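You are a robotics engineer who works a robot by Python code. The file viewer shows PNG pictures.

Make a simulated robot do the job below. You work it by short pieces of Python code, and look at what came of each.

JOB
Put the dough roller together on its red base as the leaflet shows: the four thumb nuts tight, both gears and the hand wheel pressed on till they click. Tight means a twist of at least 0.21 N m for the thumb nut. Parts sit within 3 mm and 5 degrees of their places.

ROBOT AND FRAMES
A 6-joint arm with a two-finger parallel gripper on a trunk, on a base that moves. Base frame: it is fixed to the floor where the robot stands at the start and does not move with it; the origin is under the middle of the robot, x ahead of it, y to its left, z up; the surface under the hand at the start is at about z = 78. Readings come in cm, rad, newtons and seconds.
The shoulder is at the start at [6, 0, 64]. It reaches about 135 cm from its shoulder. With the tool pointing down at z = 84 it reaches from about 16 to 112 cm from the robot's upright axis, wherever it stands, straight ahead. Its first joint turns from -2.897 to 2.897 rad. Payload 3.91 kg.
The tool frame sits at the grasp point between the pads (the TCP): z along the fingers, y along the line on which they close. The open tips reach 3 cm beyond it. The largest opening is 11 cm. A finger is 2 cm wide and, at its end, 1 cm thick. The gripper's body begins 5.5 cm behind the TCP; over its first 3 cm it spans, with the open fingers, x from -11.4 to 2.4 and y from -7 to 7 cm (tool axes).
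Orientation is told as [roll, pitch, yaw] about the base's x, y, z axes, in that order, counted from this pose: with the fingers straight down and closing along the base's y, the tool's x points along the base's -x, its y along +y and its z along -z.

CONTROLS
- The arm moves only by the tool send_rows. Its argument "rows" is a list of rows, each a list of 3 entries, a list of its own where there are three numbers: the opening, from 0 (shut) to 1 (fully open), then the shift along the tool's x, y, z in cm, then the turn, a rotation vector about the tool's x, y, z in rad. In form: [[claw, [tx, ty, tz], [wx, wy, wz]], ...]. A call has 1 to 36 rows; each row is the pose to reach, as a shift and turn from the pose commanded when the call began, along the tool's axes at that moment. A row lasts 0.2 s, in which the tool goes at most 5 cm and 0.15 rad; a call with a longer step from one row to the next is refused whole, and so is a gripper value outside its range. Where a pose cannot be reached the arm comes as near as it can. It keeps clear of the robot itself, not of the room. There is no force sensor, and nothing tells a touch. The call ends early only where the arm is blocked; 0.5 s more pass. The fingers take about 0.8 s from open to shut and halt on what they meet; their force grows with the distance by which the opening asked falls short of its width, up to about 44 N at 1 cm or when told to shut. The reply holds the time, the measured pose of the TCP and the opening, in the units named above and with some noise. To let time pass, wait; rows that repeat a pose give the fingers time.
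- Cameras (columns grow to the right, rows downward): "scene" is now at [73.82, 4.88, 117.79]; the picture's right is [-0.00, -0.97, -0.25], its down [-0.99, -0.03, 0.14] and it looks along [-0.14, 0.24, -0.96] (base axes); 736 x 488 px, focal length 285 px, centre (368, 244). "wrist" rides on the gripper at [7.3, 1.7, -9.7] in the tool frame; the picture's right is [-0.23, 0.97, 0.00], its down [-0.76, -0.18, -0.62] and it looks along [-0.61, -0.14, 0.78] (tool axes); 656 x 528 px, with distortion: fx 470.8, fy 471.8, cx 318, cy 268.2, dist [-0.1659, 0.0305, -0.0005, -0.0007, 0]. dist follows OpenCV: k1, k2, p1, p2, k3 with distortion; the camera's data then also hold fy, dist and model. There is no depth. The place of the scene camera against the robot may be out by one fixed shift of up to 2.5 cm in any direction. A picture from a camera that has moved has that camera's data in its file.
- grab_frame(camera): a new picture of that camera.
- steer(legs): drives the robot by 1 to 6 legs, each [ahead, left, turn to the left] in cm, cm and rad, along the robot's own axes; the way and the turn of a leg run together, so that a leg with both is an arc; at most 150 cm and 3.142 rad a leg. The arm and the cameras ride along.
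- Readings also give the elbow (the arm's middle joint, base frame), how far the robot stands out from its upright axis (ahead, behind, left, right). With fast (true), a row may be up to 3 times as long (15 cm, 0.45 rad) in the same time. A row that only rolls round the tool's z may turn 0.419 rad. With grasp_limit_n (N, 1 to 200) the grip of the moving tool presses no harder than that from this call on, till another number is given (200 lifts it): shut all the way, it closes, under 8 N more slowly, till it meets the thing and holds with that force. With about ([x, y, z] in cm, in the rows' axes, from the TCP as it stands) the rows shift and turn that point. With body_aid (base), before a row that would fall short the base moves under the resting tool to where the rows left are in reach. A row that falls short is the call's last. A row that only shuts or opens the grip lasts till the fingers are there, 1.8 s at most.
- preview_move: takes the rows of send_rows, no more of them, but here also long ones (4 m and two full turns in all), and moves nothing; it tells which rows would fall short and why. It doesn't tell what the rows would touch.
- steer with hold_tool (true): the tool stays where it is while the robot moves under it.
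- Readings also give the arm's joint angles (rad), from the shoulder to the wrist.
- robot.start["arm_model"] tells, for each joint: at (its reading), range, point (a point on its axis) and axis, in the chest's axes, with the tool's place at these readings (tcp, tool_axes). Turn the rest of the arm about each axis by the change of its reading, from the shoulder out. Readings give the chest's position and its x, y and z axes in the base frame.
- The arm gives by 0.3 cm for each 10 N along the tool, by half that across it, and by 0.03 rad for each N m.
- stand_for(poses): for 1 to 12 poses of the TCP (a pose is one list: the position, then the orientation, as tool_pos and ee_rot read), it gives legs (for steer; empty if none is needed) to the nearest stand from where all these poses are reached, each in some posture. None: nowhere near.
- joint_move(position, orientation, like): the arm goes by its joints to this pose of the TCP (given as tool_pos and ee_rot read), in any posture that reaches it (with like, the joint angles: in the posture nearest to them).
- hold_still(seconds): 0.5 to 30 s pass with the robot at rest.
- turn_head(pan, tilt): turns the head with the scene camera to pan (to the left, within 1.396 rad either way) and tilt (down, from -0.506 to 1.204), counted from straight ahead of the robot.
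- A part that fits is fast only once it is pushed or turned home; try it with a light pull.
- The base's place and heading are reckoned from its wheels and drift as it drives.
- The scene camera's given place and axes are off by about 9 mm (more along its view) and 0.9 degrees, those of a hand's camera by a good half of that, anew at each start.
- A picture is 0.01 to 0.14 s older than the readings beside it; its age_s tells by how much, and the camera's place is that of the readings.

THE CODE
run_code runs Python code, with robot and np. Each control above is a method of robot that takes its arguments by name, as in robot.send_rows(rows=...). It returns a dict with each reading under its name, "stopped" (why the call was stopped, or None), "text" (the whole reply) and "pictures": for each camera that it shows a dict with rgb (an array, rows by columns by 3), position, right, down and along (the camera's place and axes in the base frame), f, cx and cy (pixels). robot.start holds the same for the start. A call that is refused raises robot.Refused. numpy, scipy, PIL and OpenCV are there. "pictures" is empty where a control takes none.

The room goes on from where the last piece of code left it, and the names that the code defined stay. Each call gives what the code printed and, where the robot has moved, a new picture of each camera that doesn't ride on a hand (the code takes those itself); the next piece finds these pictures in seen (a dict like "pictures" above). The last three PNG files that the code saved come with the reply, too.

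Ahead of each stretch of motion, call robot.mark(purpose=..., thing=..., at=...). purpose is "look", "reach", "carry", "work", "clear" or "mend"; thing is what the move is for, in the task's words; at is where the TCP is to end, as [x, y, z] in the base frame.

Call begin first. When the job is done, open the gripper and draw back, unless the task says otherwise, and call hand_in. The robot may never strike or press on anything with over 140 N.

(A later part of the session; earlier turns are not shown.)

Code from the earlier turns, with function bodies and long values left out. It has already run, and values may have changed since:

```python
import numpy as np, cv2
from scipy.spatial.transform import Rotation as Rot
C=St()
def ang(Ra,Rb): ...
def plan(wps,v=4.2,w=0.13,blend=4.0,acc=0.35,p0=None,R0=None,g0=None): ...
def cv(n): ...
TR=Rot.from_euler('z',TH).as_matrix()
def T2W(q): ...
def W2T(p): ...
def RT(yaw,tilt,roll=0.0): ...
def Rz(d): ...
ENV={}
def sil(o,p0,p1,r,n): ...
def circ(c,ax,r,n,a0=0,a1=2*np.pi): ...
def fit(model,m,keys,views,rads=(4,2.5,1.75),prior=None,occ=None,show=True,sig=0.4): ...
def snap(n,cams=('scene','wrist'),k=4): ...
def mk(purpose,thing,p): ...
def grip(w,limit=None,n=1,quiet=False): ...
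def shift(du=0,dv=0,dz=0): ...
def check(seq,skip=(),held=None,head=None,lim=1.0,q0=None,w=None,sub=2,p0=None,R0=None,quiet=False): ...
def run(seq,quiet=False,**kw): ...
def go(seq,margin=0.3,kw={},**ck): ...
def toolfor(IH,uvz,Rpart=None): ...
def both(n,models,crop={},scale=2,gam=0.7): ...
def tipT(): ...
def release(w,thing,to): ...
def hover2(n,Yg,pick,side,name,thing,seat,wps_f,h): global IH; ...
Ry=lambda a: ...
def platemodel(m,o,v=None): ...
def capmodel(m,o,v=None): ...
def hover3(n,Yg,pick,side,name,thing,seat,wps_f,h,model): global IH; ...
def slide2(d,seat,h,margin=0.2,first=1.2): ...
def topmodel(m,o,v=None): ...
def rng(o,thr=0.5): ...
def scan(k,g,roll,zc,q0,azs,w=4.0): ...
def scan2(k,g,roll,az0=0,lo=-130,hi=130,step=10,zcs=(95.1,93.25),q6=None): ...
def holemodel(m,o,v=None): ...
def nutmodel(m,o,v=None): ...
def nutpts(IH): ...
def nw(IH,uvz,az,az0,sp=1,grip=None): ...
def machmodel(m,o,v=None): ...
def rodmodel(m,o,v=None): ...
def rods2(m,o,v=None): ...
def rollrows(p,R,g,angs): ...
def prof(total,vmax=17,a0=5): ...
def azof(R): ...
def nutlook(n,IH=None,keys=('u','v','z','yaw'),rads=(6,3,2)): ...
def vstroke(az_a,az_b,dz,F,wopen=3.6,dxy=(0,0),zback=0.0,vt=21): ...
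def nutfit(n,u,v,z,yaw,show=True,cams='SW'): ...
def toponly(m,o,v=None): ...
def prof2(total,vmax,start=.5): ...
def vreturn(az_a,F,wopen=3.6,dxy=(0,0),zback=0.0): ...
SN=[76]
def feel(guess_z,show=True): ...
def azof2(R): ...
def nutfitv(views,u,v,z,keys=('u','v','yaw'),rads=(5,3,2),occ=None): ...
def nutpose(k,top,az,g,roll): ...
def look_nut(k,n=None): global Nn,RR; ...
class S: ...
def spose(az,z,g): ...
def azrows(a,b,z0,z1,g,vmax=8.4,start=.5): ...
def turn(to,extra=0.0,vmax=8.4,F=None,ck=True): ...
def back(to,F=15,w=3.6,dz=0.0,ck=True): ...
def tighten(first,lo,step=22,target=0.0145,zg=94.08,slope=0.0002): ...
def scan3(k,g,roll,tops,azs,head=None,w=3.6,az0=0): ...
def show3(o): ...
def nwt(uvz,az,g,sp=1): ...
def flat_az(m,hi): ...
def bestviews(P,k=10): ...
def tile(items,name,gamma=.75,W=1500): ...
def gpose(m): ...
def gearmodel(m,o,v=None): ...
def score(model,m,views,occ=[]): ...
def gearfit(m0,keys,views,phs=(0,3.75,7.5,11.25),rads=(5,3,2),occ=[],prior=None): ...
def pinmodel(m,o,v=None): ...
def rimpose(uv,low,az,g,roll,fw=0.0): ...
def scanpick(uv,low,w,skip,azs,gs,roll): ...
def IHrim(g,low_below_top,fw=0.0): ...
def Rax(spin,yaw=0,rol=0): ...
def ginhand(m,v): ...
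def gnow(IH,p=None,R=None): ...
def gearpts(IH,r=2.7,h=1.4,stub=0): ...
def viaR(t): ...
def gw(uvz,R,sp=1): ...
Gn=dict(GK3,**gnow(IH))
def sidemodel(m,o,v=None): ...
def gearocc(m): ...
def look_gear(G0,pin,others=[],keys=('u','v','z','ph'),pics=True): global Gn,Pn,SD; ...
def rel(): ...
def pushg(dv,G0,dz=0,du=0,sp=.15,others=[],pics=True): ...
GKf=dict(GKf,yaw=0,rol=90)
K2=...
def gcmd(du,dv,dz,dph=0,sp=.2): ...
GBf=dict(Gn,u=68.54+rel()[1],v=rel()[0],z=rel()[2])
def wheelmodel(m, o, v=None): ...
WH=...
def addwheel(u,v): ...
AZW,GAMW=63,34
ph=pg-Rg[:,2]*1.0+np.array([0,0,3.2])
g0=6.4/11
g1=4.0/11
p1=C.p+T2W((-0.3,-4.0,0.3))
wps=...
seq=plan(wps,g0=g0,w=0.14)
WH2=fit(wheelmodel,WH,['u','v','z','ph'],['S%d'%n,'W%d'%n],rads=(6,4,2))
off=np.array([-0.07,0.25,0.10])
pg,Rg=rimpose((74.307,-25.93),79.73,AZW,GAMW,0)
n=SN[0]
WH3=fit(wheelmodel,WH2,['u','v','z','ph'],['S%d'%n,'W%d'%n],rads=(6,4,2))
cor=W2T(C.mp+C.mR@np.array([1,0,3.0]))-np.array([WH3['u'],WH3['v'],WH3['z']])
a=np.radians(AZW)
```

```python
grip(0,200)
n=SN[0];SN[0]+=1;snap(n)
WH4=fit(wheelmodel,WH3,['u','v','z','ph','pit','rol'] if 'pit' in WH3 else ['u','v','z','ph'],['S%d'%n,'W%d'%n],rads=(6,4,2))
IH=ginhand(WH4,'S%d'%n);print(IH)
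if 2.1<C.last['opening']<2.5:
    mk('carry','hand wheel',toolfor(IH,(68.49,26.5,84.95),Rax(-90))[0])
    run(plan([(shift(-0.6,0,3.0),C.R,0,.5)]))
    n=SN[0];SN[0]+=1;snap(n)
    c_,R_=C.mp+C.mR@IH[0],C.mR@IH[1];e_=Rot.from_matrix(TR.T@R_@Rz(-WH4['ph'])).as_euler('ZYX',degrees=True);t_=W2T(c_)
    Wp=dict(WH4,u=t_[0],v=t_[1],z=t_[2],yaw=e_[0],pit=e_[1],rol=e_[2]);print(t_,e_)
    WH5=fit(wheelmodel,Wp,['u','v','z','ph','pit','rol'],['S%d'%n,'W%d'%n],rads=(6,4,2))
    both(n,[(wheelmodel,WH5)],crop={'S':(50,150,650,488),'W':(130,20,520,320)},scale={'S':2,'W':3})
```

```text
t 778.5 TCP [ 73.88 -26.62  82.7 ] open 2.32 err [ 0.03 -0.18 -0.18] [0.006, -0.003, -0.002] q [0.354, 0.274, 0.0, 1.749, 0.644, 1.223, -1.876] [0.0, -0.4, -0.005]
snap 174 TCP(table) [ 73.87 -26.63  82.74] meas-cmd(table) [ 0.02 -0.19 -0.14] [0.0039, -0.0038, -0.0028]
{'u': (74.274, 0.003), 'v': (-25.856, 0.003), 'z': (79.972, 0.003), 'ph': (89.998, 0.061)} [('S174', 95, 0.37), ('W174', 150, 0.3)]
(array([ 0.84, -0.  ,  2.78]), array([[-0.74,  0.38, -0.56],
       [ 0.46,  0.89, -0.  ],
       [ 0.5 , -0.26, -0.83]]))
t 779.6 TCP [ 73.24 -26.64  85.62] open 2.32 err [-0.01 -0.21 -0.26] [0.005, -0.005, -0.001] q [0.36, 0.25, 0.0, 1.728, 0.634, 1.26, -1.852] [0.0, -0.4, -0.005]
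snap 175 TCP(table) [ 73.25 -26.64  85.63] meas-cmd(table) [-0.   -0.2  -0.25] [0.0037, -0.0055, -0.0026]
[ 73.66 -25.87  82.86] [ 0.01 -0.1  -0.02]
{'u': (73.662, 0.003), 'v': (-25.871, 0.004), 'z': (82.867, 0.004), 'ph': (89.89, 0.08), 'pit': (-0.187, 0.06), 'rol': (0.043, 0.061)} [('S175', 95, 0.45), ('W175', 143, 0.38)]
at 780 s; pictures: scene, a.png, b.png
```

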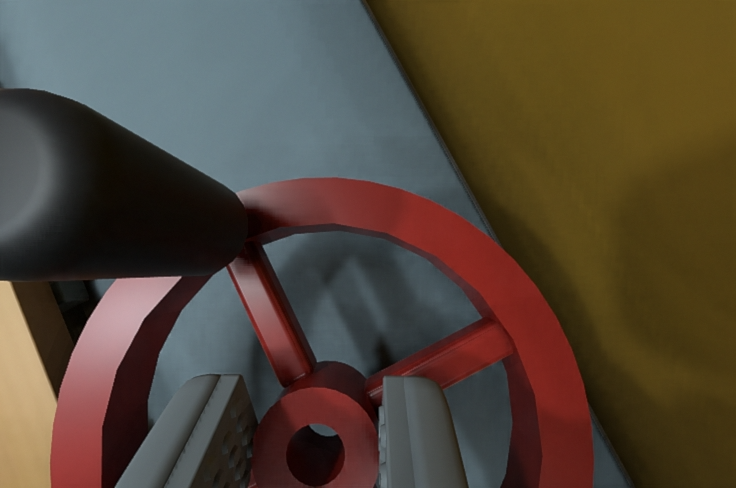

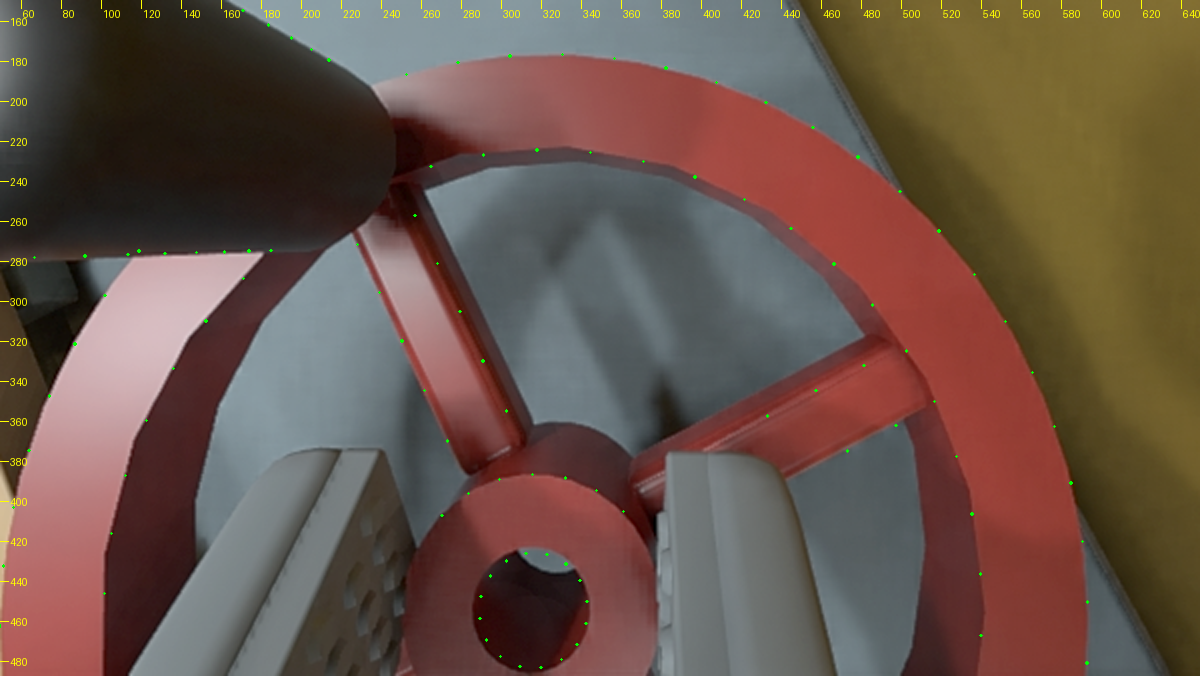

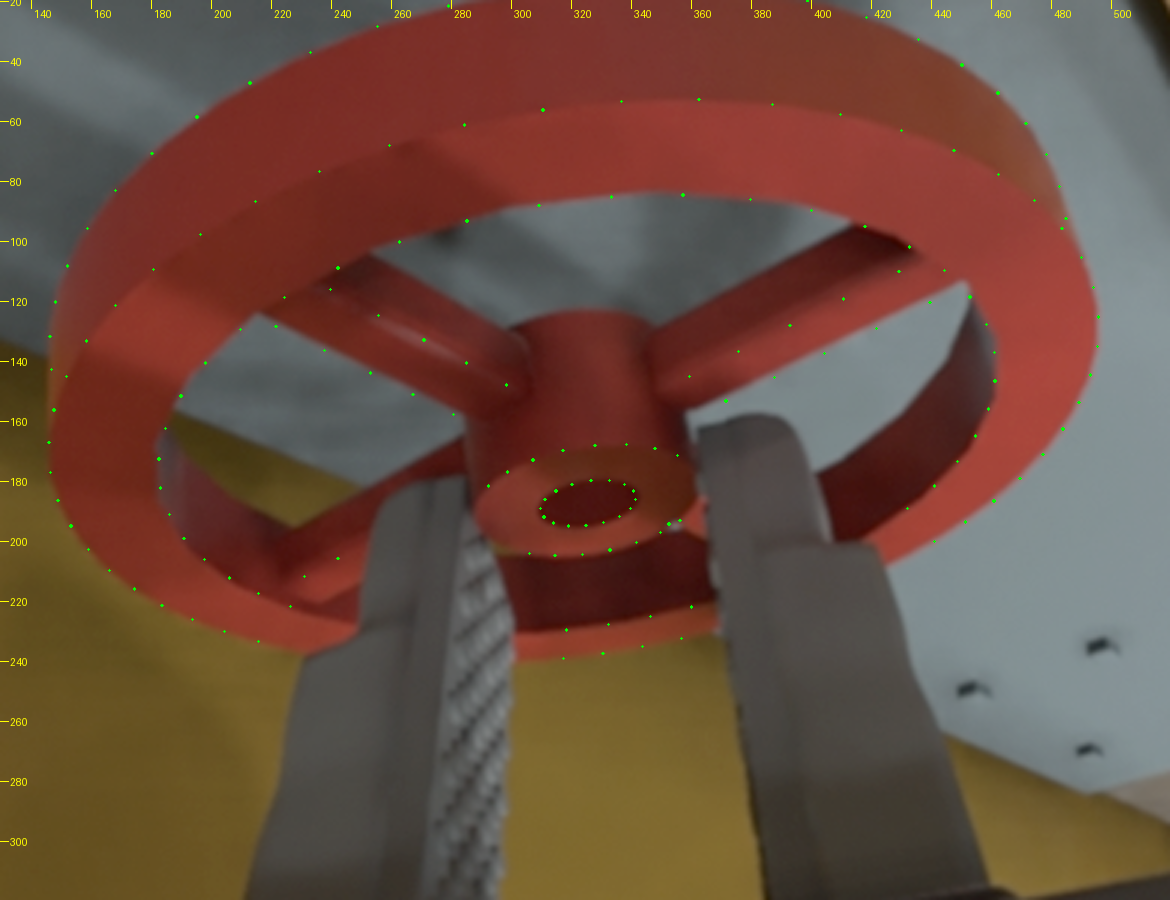

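```python
for k in [k for k in ENV if k.startswith('rim') or k in('spkU','spkV','whub','handle')]: ENV.pop(k)
def wheelpts(IH):
    P=[[5.4*np.cos(a),5.4*np.sin(a),z] for a in np.linspace(0,6.28,60) for z in (0,-1.15)]+[[r*np.cos(a),r*np.sin(a),-1.15] for a in np.linspace(0,6.28,16) for r in (0,1.2,3)]+[[4.7+.9*np.cos(a),.9*np.sin(a),z] for a in np.linspace(0,6.28,10) for z in (1,2.5,4.2)]
    return np.array(P)@IH[1].T+IH[0]
pe,Re=toolfor(IH,(68.42,24.2,85.05),Rax(-90));Ra=C.R
print(np.degrees(ang(Ra,Re)))
for mid in ([((66,-22,89),RT(68,38,15)),((59,-6,91),RT(80,46,85)),((61,12,89),RT(95,55,160)),((67,20.5,85.6),Re)],
            [((66,-22,89),RT(68,38,15)),((59,-6,91),RT(82,46,90)),((61.5,12,88.5),RT(98,57,170)),((67.2,21,85.4),Re)]):
    wps=[gw(a,R) for a,R in mid]+[(pe,Re,0,.6)]
    seq=plan(wps,w=0.135);print(check(seq,w=2.35,held=wheelpts(IH),lim=3.0))
```

```text
179.95834030886755
29 rows; q end [-0.24  0.25  0.    1.86  1.01  1.48  1.55] margins [2.48 1.44 0.56 1.85 0.5  1.17] min|q5| 1.27 max dq 0.15 
  near: ['held-stub 0.70@28', 'head-w1 0.97@26', 'held-table 1.40@28', 'held-mat 1.55@25', 'head-mat 1.58@28', 'finger-stub 1.63@28', 'held-w2 1.85@0', 'forearm-wall 1.98@28', 'held-wall 2.09@0', 'cam-wall 2.12@28', 'held-hub 2.25@28', 'head-table 2.33@28', 'head-rl1 2.45@26', 'held-steelax 2.78@28', 'held-whiteax 2.78@28', 'held-black 2.85@28', 'held-blue 2.85@28', 'held-rl4 2.92@0', 'wrist-wall 2.98@28']
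0.7
29 rows; q end [-0.24  0.25  0.    1.86  1.01  1.48  1.55] margins [2.48 1.45 0.57 1.85 0.5  1.17] min|q5| 1.27 max dq 0.15 
  near: ['held-stub 0.70@28', 'head-w1 0.89@26', 'held-table 1.40@28', 'held-mat 1.48@25', 'head-mat 1.58@28', 'finger-stub 1.63@28', 'held-w2 1.85@0', 'forearm-wall 1.98@28', 'held-wall 2.08@0', 'cam-wall 2.12@28', 'held-hub 2.25@28', 'head-table 2.33@28', 'head-rl1 2.36@25', 'held-steelax 2.78@28', 'held-whiteax 2.78@28', 'held-black 2.85@28', 'held-blue 2.85@28', 'held-rl4 2.92@0', 'wrist-wall 2.98@28']
0.7
at 780 s; pictures: none, as the robot has not moved
```

```python
mid=[((66,-22,89),RT(68,38,15)),((59,-6,91.5),RT(80,46,85)),((61.5,13,90),RT(95,55,160)),((67.5,22,87),Re)]
pe,Re=toolfor(IH,(68.42,24.1,85.08),Rax(-90))
wps=[gw(a,R) for a,R in mid]+[(pe,Re,0,.5)]
seq=plan(wps,w=0.135);m=check(seq,w=2.35,held=wheelpts(IH),lim=3.0)
if m>0.7 and C.worst.get(('head','w1'),(9,))[0]>1.3:
    run(seq)
    n=SN[0];SN[0]+=1;snap(n)
    Wp=dict(WH4,**gnow(IH));print({a:round(float(b),2) for a,b in gnow(IH).items()})
    Wn=fit(wheelmodel,Wp,['u','v','z','ph','yaw','rol'],['S%d'%n,'W%d'%n],rads=(6,4,2))
    both(n,[(wheelmodel,Wn),(gearmodel,dict(GKf,both=0,v=28.35)),(sidemodel,dict(u=68.54,v=40.53,z=85.02))],scale=2)
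```

```text
29 rows; q end [-0.24  0.25  0.    1.86  1.01  1.48  1.55] margins [2.48 1.44 0.57 1.85 0.5  1.17] min|q5| 1.27 max dq 0.15 
  near: ['held-stub 0.80@28', 'held-table 1.43@28', 'head-mat 1.61@28', 'finger-stub 1.72@28', 'held-w2 1.85@0', 'forearm-wall 1.98@28', 'held-wall 2.09@0', 'cam-wall 2.12@28', 'held-hub 2.35@28', 'head-table 2.36@28', 'head-w1 2.46@26', 'held-steelax 2.88@28', 'held-whiteax 2.88@28', 'head-rl1 2.90@28', 'held-rl4 2.92@0', 'held-black 2.95@28', 'held-blue 2.95@28', 'wrist-wall 2.98@28']
t 786.5 TCP [68.97 21.32 85.75] open 2.32 err [ 0.14 -0.02 -0.1 ] [0.003, 0.001, 0.001] q [-0.244, 0.244, 0.0, 1.864, 1.014, 1.478, 1.552] [0.0, -0.4, -0.005]
snap 176 TCP(table) [68.93 21.33 85.77] meas-cmd(table) [ 0.11 -0.   -0.08] [0.0037, 0.0007, 0.0005]
{'u': 68.53, 'v': 24.1, 'z': 85.01, 'yaw': 0.03, 'pit': 0.0, 'rol': 90.21, 'ph': -90.04}
{'u': (68.531, 0.004), 'v': (24.087, 0.004), 'z': (85.01, 0.004), 'ph': (-89.849, 0.091), 'yaw': (0.053, 0.062), 'rol': (90.204, 0.065)} [('S176', 95, 0.49), ('W176', 144, 0.53)]
at 787 s; pictures: scene, a.png, b.png
```

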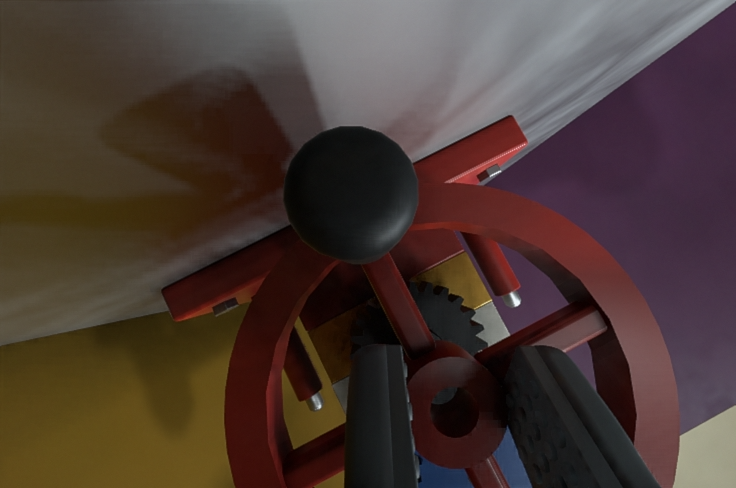

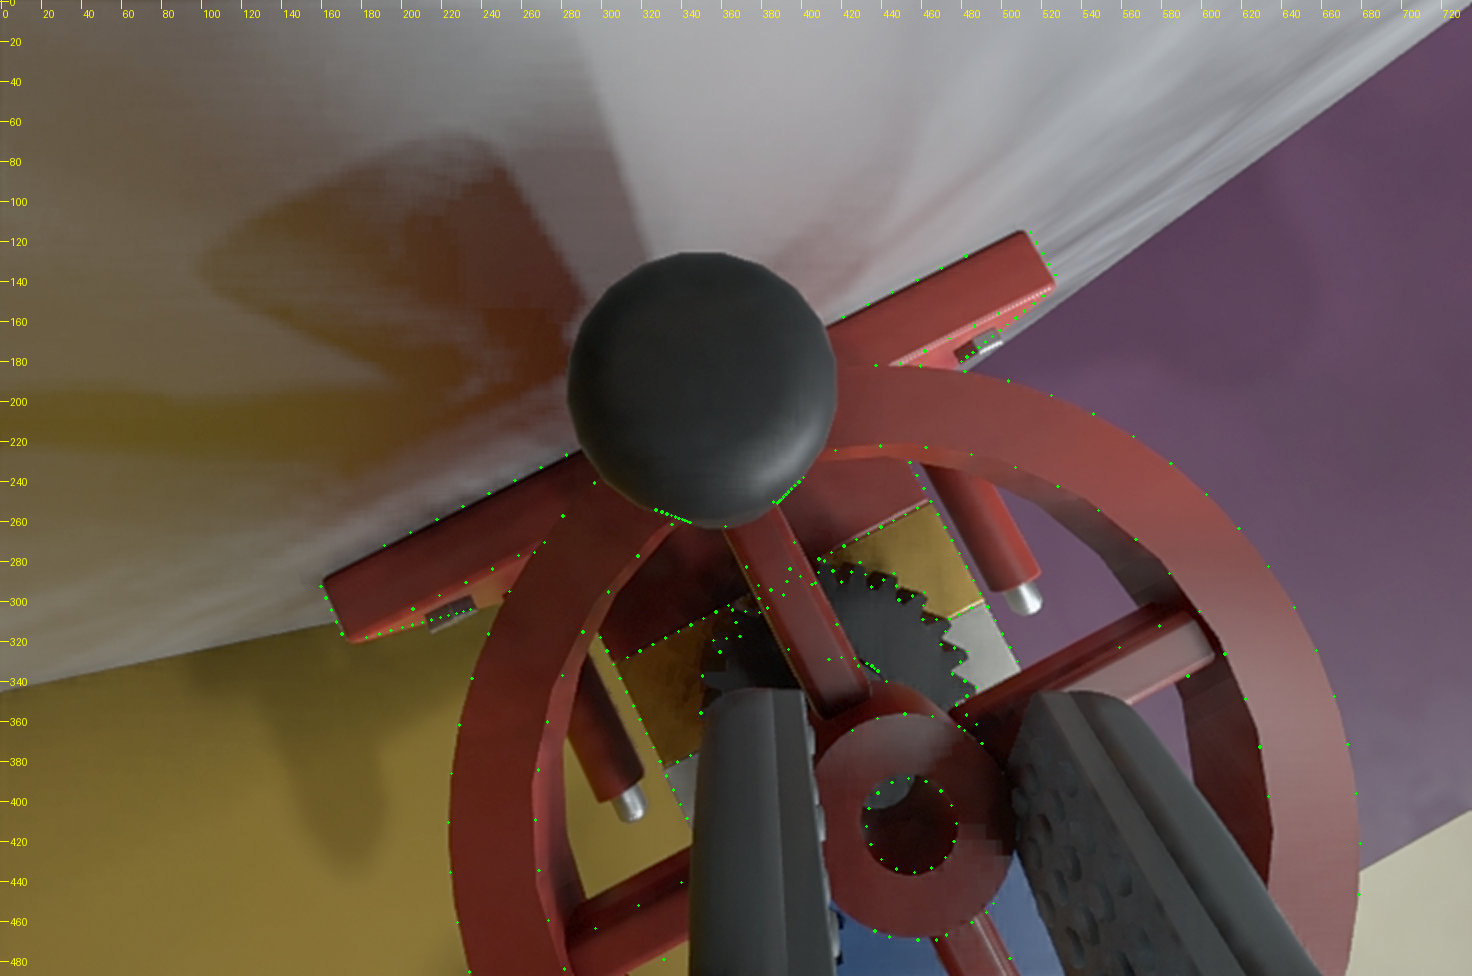

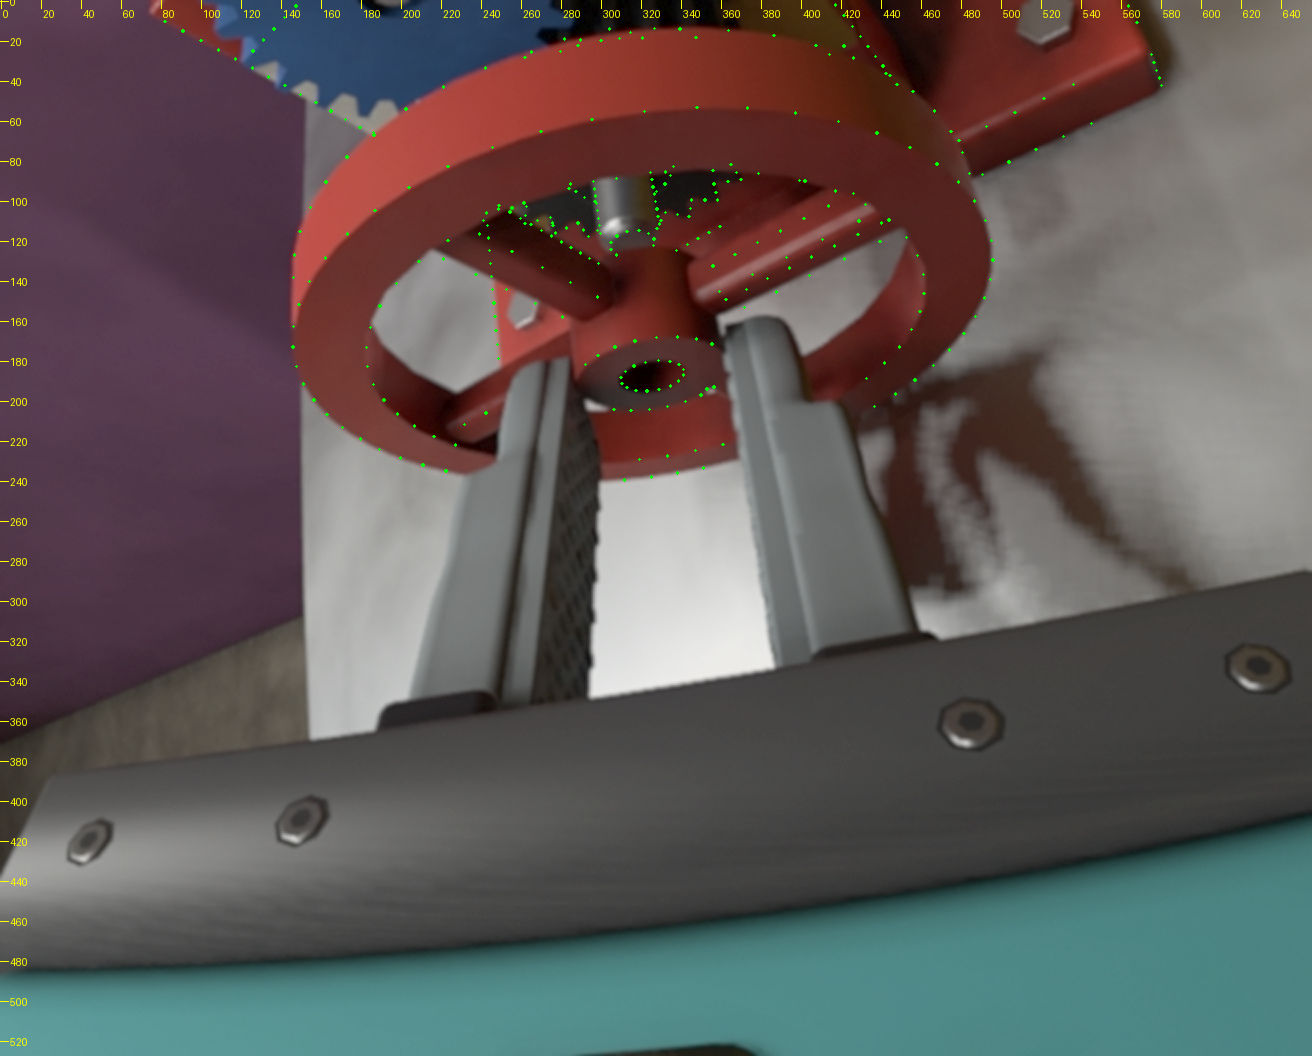

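```python
def wheelocc(m):
    c,R=gpose(m);n=R[:,2];pr=[('c',c+R@np.array([m['kx'],0,-.1]),c+R@np.array([m['kx'],0,m['k1']+.1]),m['kr']+.15),('c',c+n*(m['hh']+.1),c-n*(m['h']+.1),m['hr']+.15)]
    for k in range(36):
        Rk=R@Rz(10*k);pr.append(('b',c+Rk@np.array([(m['ro']+m['ri'])/2,0,-m['h']/2]),Rk,((m['ro']-m['ri'])/2+.17,.6,m['h']/2+.15)))
    for k in (0,90): pr.append(('b',c-n*.6,R@Rz(k),(4.5,.55,.6)))
    return pr
def look_wheel(pics=True,stub=True):
    global Gn,SD,K2
    n=SN[0]-1;vs=['S%d'%n,'W%d'%n]
    Wp=dict(WH4,**gnow(IH));Gn=fit(wheelmodel,Wp,['u','v','z','ph','yaw','rol'],vs,rads=(4,2),show=False);oc=wheelocc(Gn)
    SD=fit(sidemodel,dict(u=68.54,v=40.53,z=85.02),['u','v','z'],vs,occ=oc+gearocc(dict(GKf,v=28.35))+gearocc(dict(GBf,v=28.3)),rads=(6,3,2))
    K2=fit(gearmodel,dict(GKf,both=0,u=SD['u']-.05,v=GKf['v']+SD['v']-40.43,z=GKf['z']+SD['z']-85),['u','v','z','ph'],vs,occ=oc,rads=(4,2))
    print('wheel by hand',np.round([Wp[k] for k in('u','v','z','yaw','rol','ph')],2),'seen',np.round([Gn[k] for k in('u','v','z','yaw','rol','ph')],3),'\n rel',np.round(rel(),3),'gear rel v %.3f'%(K2['v']-SD['v']+40.43),'wheel-gear',np.round([Gn[k]-K2[k] for k in 'uvz'],3),'cmd v %.2f'%gnow(IH,C.p,C.R)['v'])
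    if pics: both(n,[(wheelmodel,Gn),(gearmodel,K2),(sidemodel,SD)],crop={'S':(130,80,700,488),'W':(110,0,520,300)},scale={'S':2.5,'W':3.5})
look_wheel()
o=cv('W176')['position']
def stubmodel(m,o,v=None):
    ax=-TR[:,1];c=T2W((m['u'],m['v'],m['z']));return sil(o,c-ax*1.4,c-ax*.2,.5,14)+[circ(c,ax,.35,16)],[('c',c-ax*1.5,c-ax*.1,.49)]
fit(stubmodel,dict(u=K2['u'],v=K2['v']-2.12,z=K2['z']),['u','v'],['W176'],occ=wheelocc(Gn),rads=(4,2));
```

```text
{'u': (68.538, 0.008), 'v': (40.554, 0.015), 'z': (85.027, 0.007)} [('S176', 91, 0.57), ('W176', 26, 0.82)]
{'u': (68.499, 0.009), 'v': (28.329, 0.015), 'z': (84.993, 0.01), 'ph': (-81.58, 0.298)} [('S176', 22, 0.28), ('W176', 32, 0.39)]
wheel by hand [ 68.53  24.1   85.01   0.03  90.21 -90.04] seen [ 68.53  24.09  85.01   0.05  90.21 -89.84] 
 rel [23.96 -0.01 84.98] gear rel v 28.206 wheel-gear [ 0.03 -4.24  0.02] cmd v 24.10
{'u': (68.488, 0.008), 'v': (26.225, 0.021)} [('W176', 28, 0.16)]
at 787 s; pictures: a.png, b.png
```

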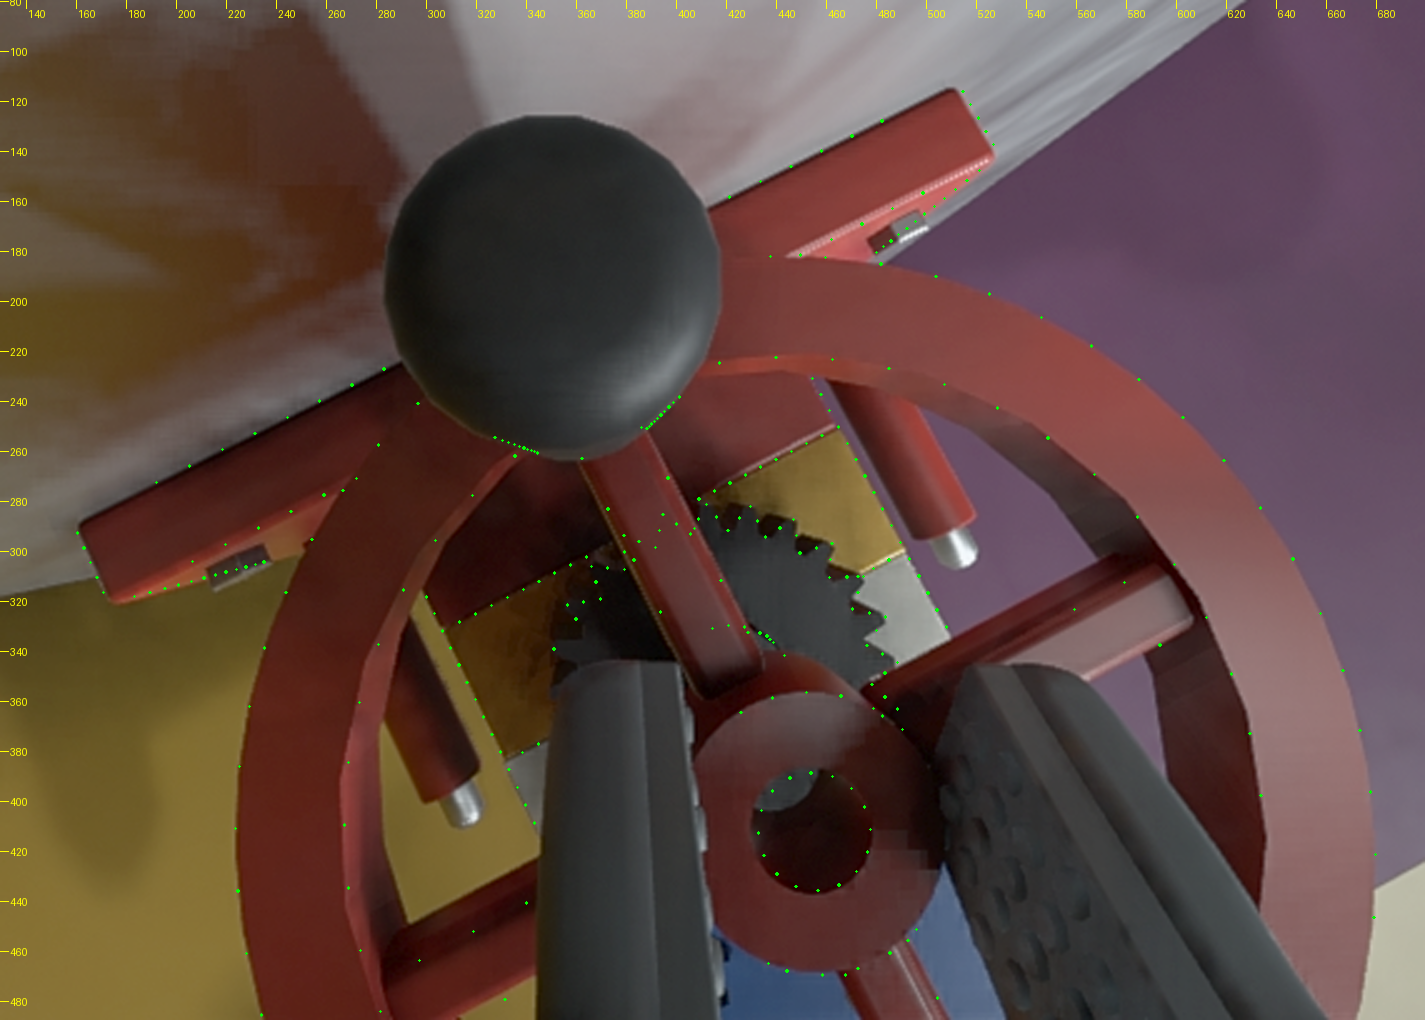

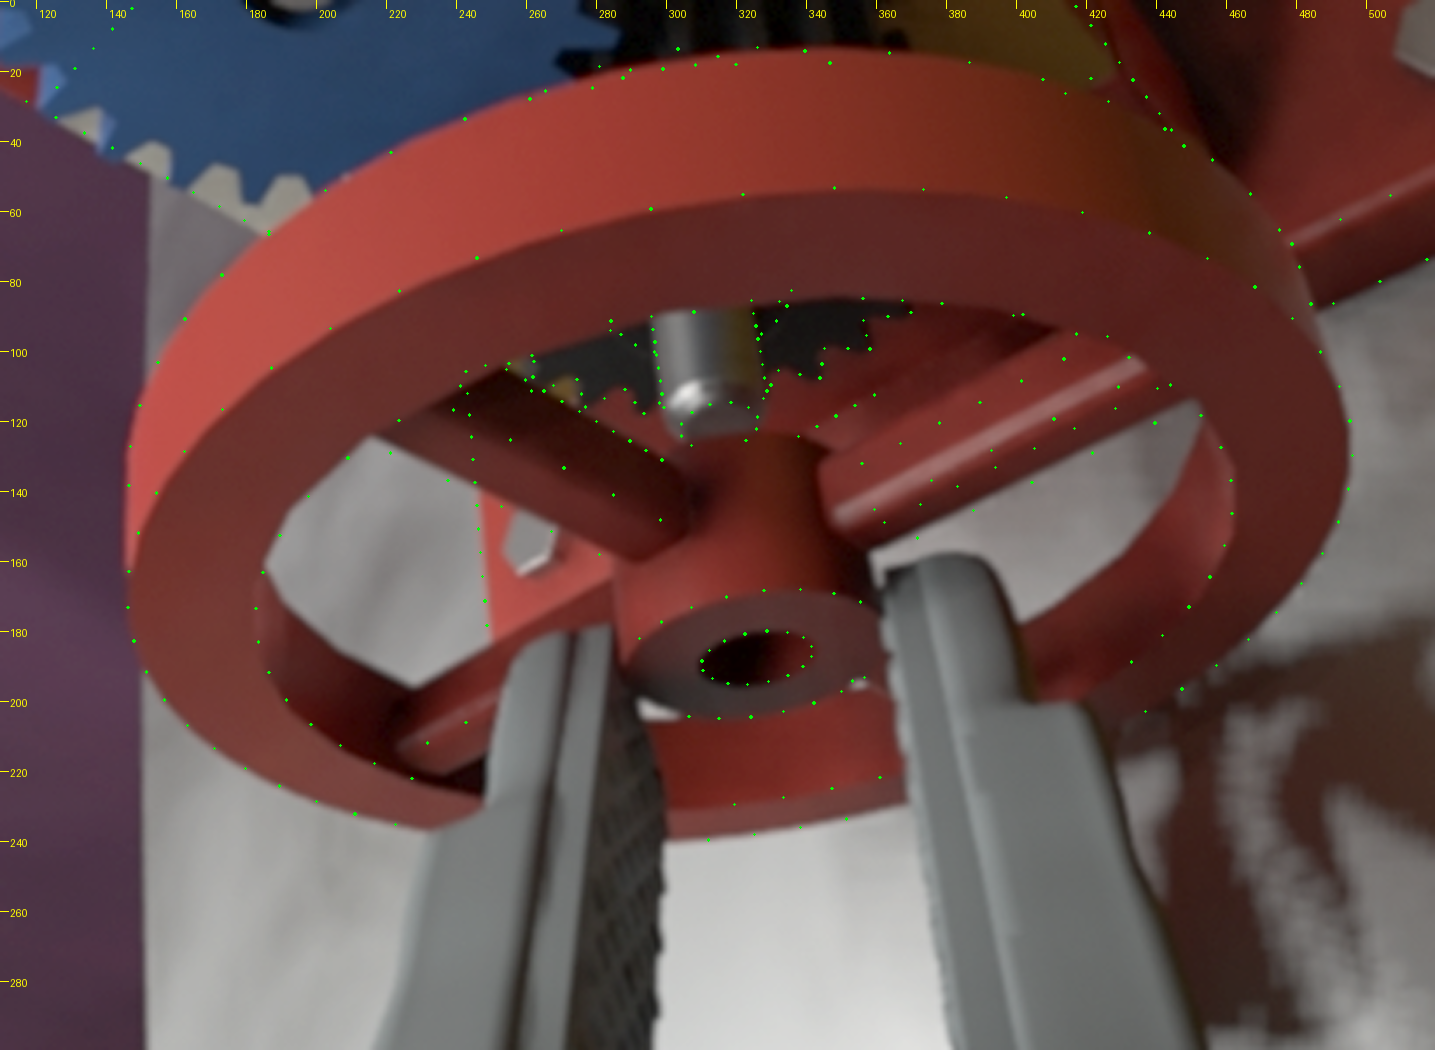

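```python
mk('work','hand wheel',shift(-0.03,2.5,0))
run(plan([gcmd(-0.03,0.7,0,0,.3),gcmd(-0.03,1.5,0,0,.15)],blend=0.3))
n=SN[0];SN[0]+=1;snap(n);look_wheel(pics=False)
```

```text
t 787.8 TCP [68.85 22.69 85.72] open 2.32 err [ 0.05 -0.15 -0.13] [0.003, 0.001, 0.001] q [-0.265, 0.244, 0.0, 1.864, 1.025, 1.463, 1.56] [0.0, -0.4, -0.005]
snap 177 TCP(table) [68.83 22.72 85.74] meas-cmd(table) [ 0.03 -0.12 -0.11] [0.0035, 0.0008, 0.0005]
{'u': (68.503, 0.007), 'v': (40.524, 0.012), 'z': (85.028, 0.007)} [('S177', 80, 0.72), ('W177', 28, 0.78)]
{'u': (68.487, 0.011), 'v': (28.275, 0.021), 'z': (84.983, 0.011), 'ph': (-81.561, 0.395)} [('S177', 23, 0.27), ('W177', 6, 0.37)]
wheel by hand [ 68.42  25.49  84.98   0.03  90.2  -90.04] seen [ 68.42  25.47  84.98  -0.02  90.19 -89.74] 
 rel [25.37 -0.08 84.95] gear rel v 28.181 wheel-gear [-0.06 -2.81 -0.  ] cmd v 25.60
at 788 s; pictures: scene
```

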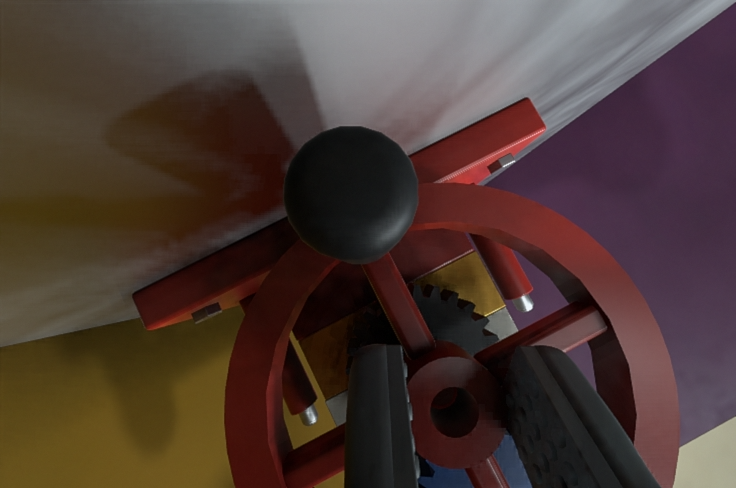

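```python
run(plan([gcmd(0.02,1.08,0,0,.2),gcmd(-0.05,2.0,-0.13,0,.1)],blend=0.3))
n=SN[0];SN[0]+=1;snap(n);look_wheel(pics=True)
```

```text
t 788.9 TCP [69.02 23.89 85.75] open 2.32 err [ 0.27 -0.94  0.03] [-0.002, -0.0, -0.005] q [-0.284, 0.248, 0.0, 1.859, 1.026, 1.447, 1.574] [0.01, -0.43, -0.007]
snap 178 TCP(table) [68.96 23.84 85.77] meas-cmd(table) [ 0.21 -0.99  0.05] [-0.0021, 0.001, -0.0029]
{'u': (68.551, 0.006), 'v': (40.608, 0.011), 'z': (85.037, 0.006)} [('S178', 82, 0.41), ('W178', 26, 0.93)]
{'u': (68.584, 0.011), 'v': (28.418, 0.02), 'z': (84.979, 0.013), 'ph': (-81.997, 0.35)} [('S178', 20, 0.19), ('W178', 6, 0.27)]
wheel by hand [ 68.56  26.61  84.99  -0.17  89.88 -90.06] seen [ 68.57  26.59  85.    -0.27  89.81 -89.91] 
 rel [26.41  0.02 84.96] gear rel v 28.240 wheel-gear [-0.01 -1.83  0.02] cmd v 27.60
at 789 s; pictures: scene, a.png, b.png
```

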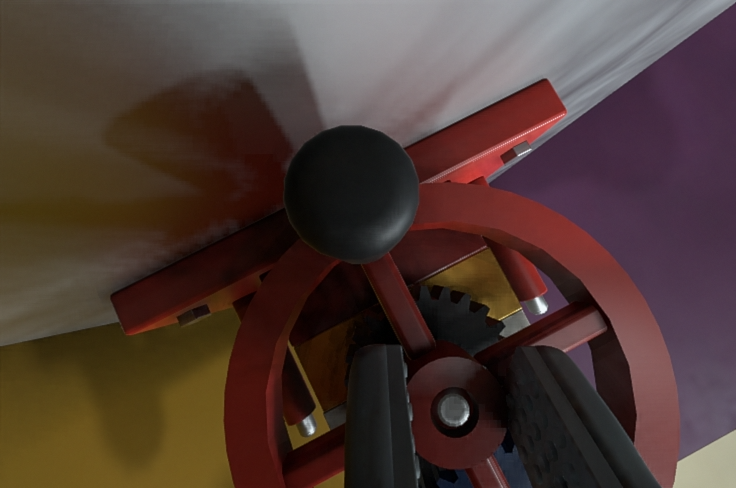

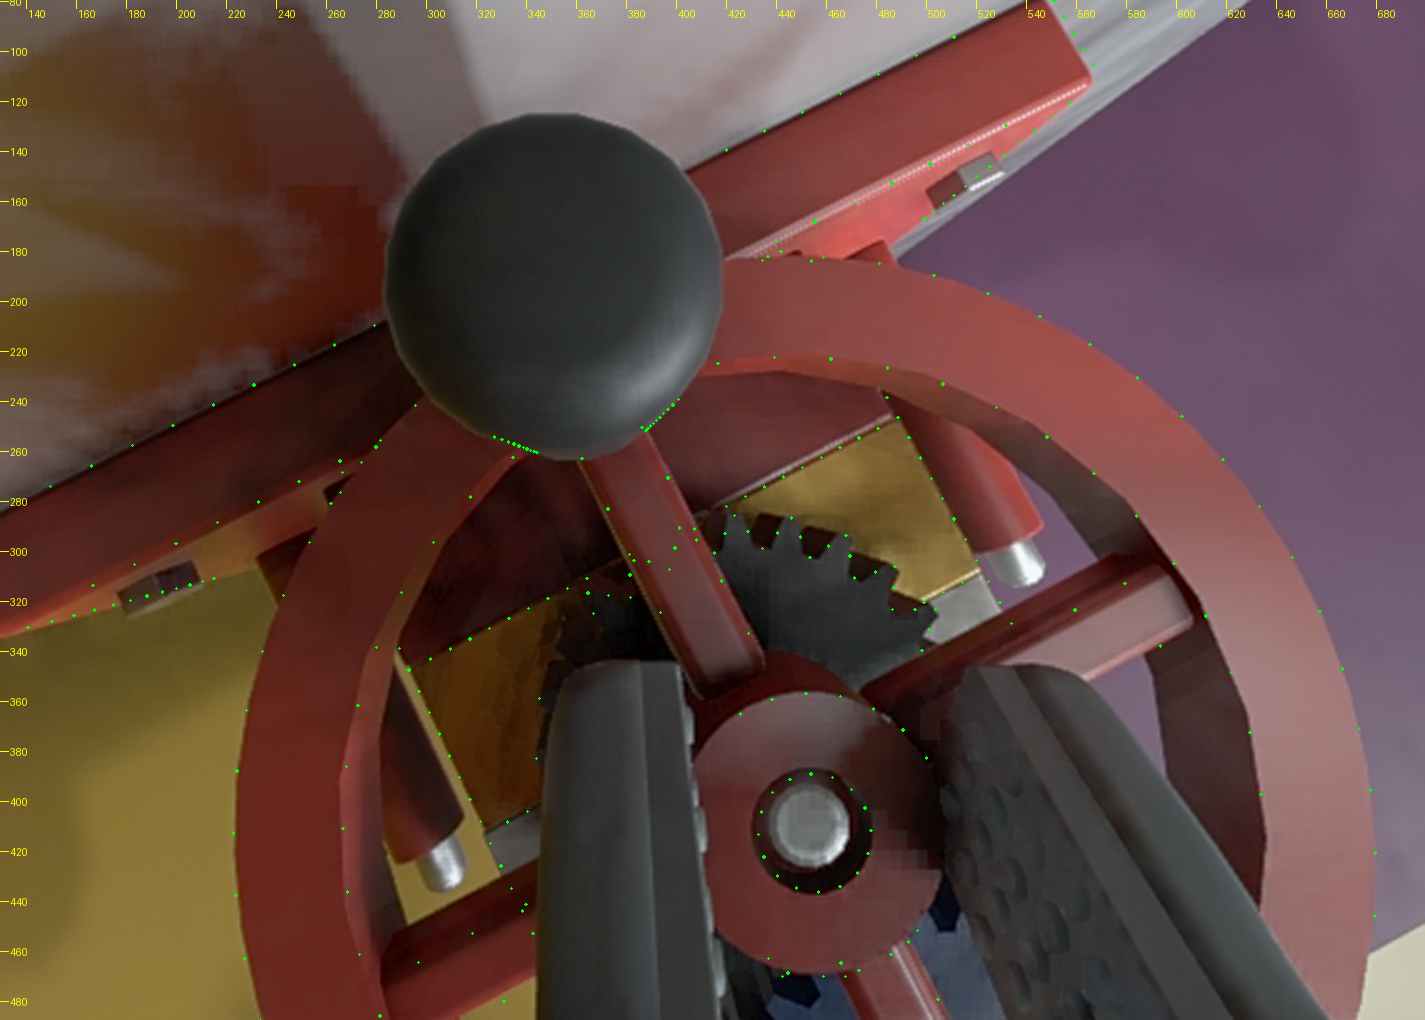

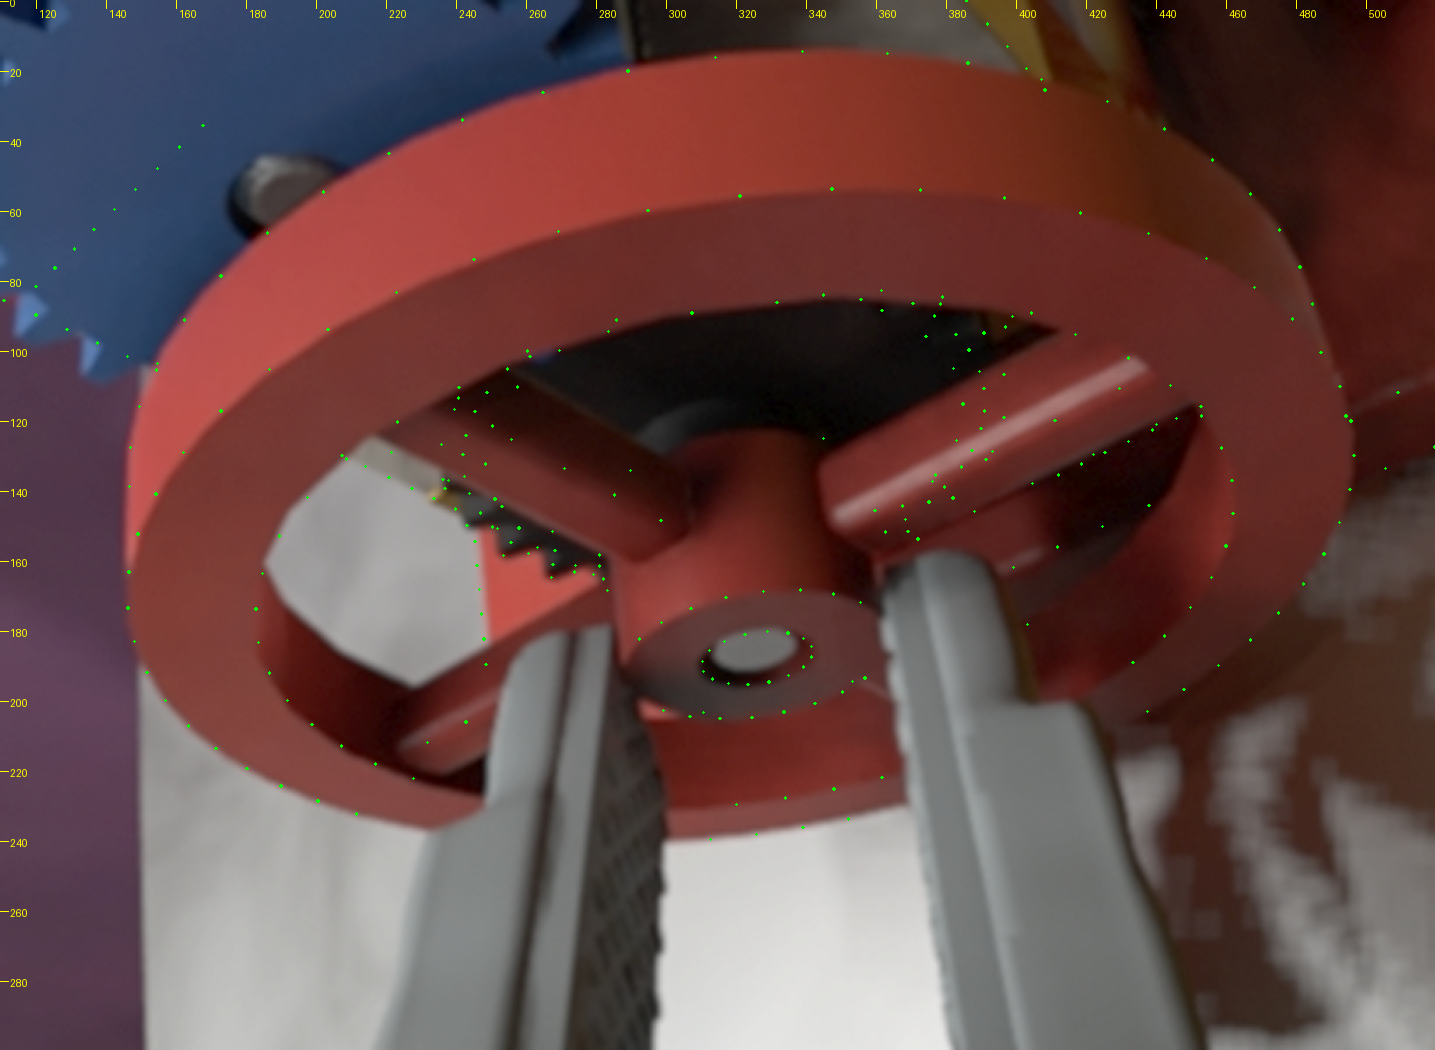

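```python
c0=gnow(IH,C.p,C.R)['v']
run(plan([gcmd(0.02,26.3-c0,0.13,0,.12)]))
n=SN[0];SN[0]+=1;snap(n);look_wheel(pics=False)
tile([('W178',(275,150,375,220),7),('W%d'%n,(275,150,375,220),7),('S178',(400,270,520,450),4),('S%d'%n,(400,270,520,450),4)],'a.png')
```

```text
t 789.8 TCP [68.78 23.71 85.76] open 2.32 err [ 0.01  0.18 -0.09] [-0.001, 0.001, -0.007] q [-0.278, 0.244, 0.0, 1.862, 1.03, 1.449, 1.571] [0.0, -0.36, -0.003]
snap 179 TCP(table) [68.81 23.75 85.77] meas-cmd(table) [ 0.04  0.21 -0.08] [-0.0, 0.0004, -0.0052]
{'u': (68.458, 0.006), 'v': (40.544, 0.01), 'z': (85.042, 0.006)} [('S179', 89, 0.59), ('W179', 24, 0.75)]
{'u': (68.447, 0.01), 'v': (28.332, 0.021), 'z': (84.98, 0.013), 'ph': (-82.161, 0.347)} [('S179', 20, 0.08), ('W179', 5, 0.42)]
wheel by hand [ 68.41  26.51  85.    -0.3   90.   -90.02] seen [ 68.42  26.5   85.    -0.46  89.89 -89.79] 
 rel [26.38 -0.04 84.96] gear rel v 28.218 wheel-gear [-0.03 -1.83  0.02] cmd v 26.30
at 790 s; pictures: scene, w.png, a.png
```

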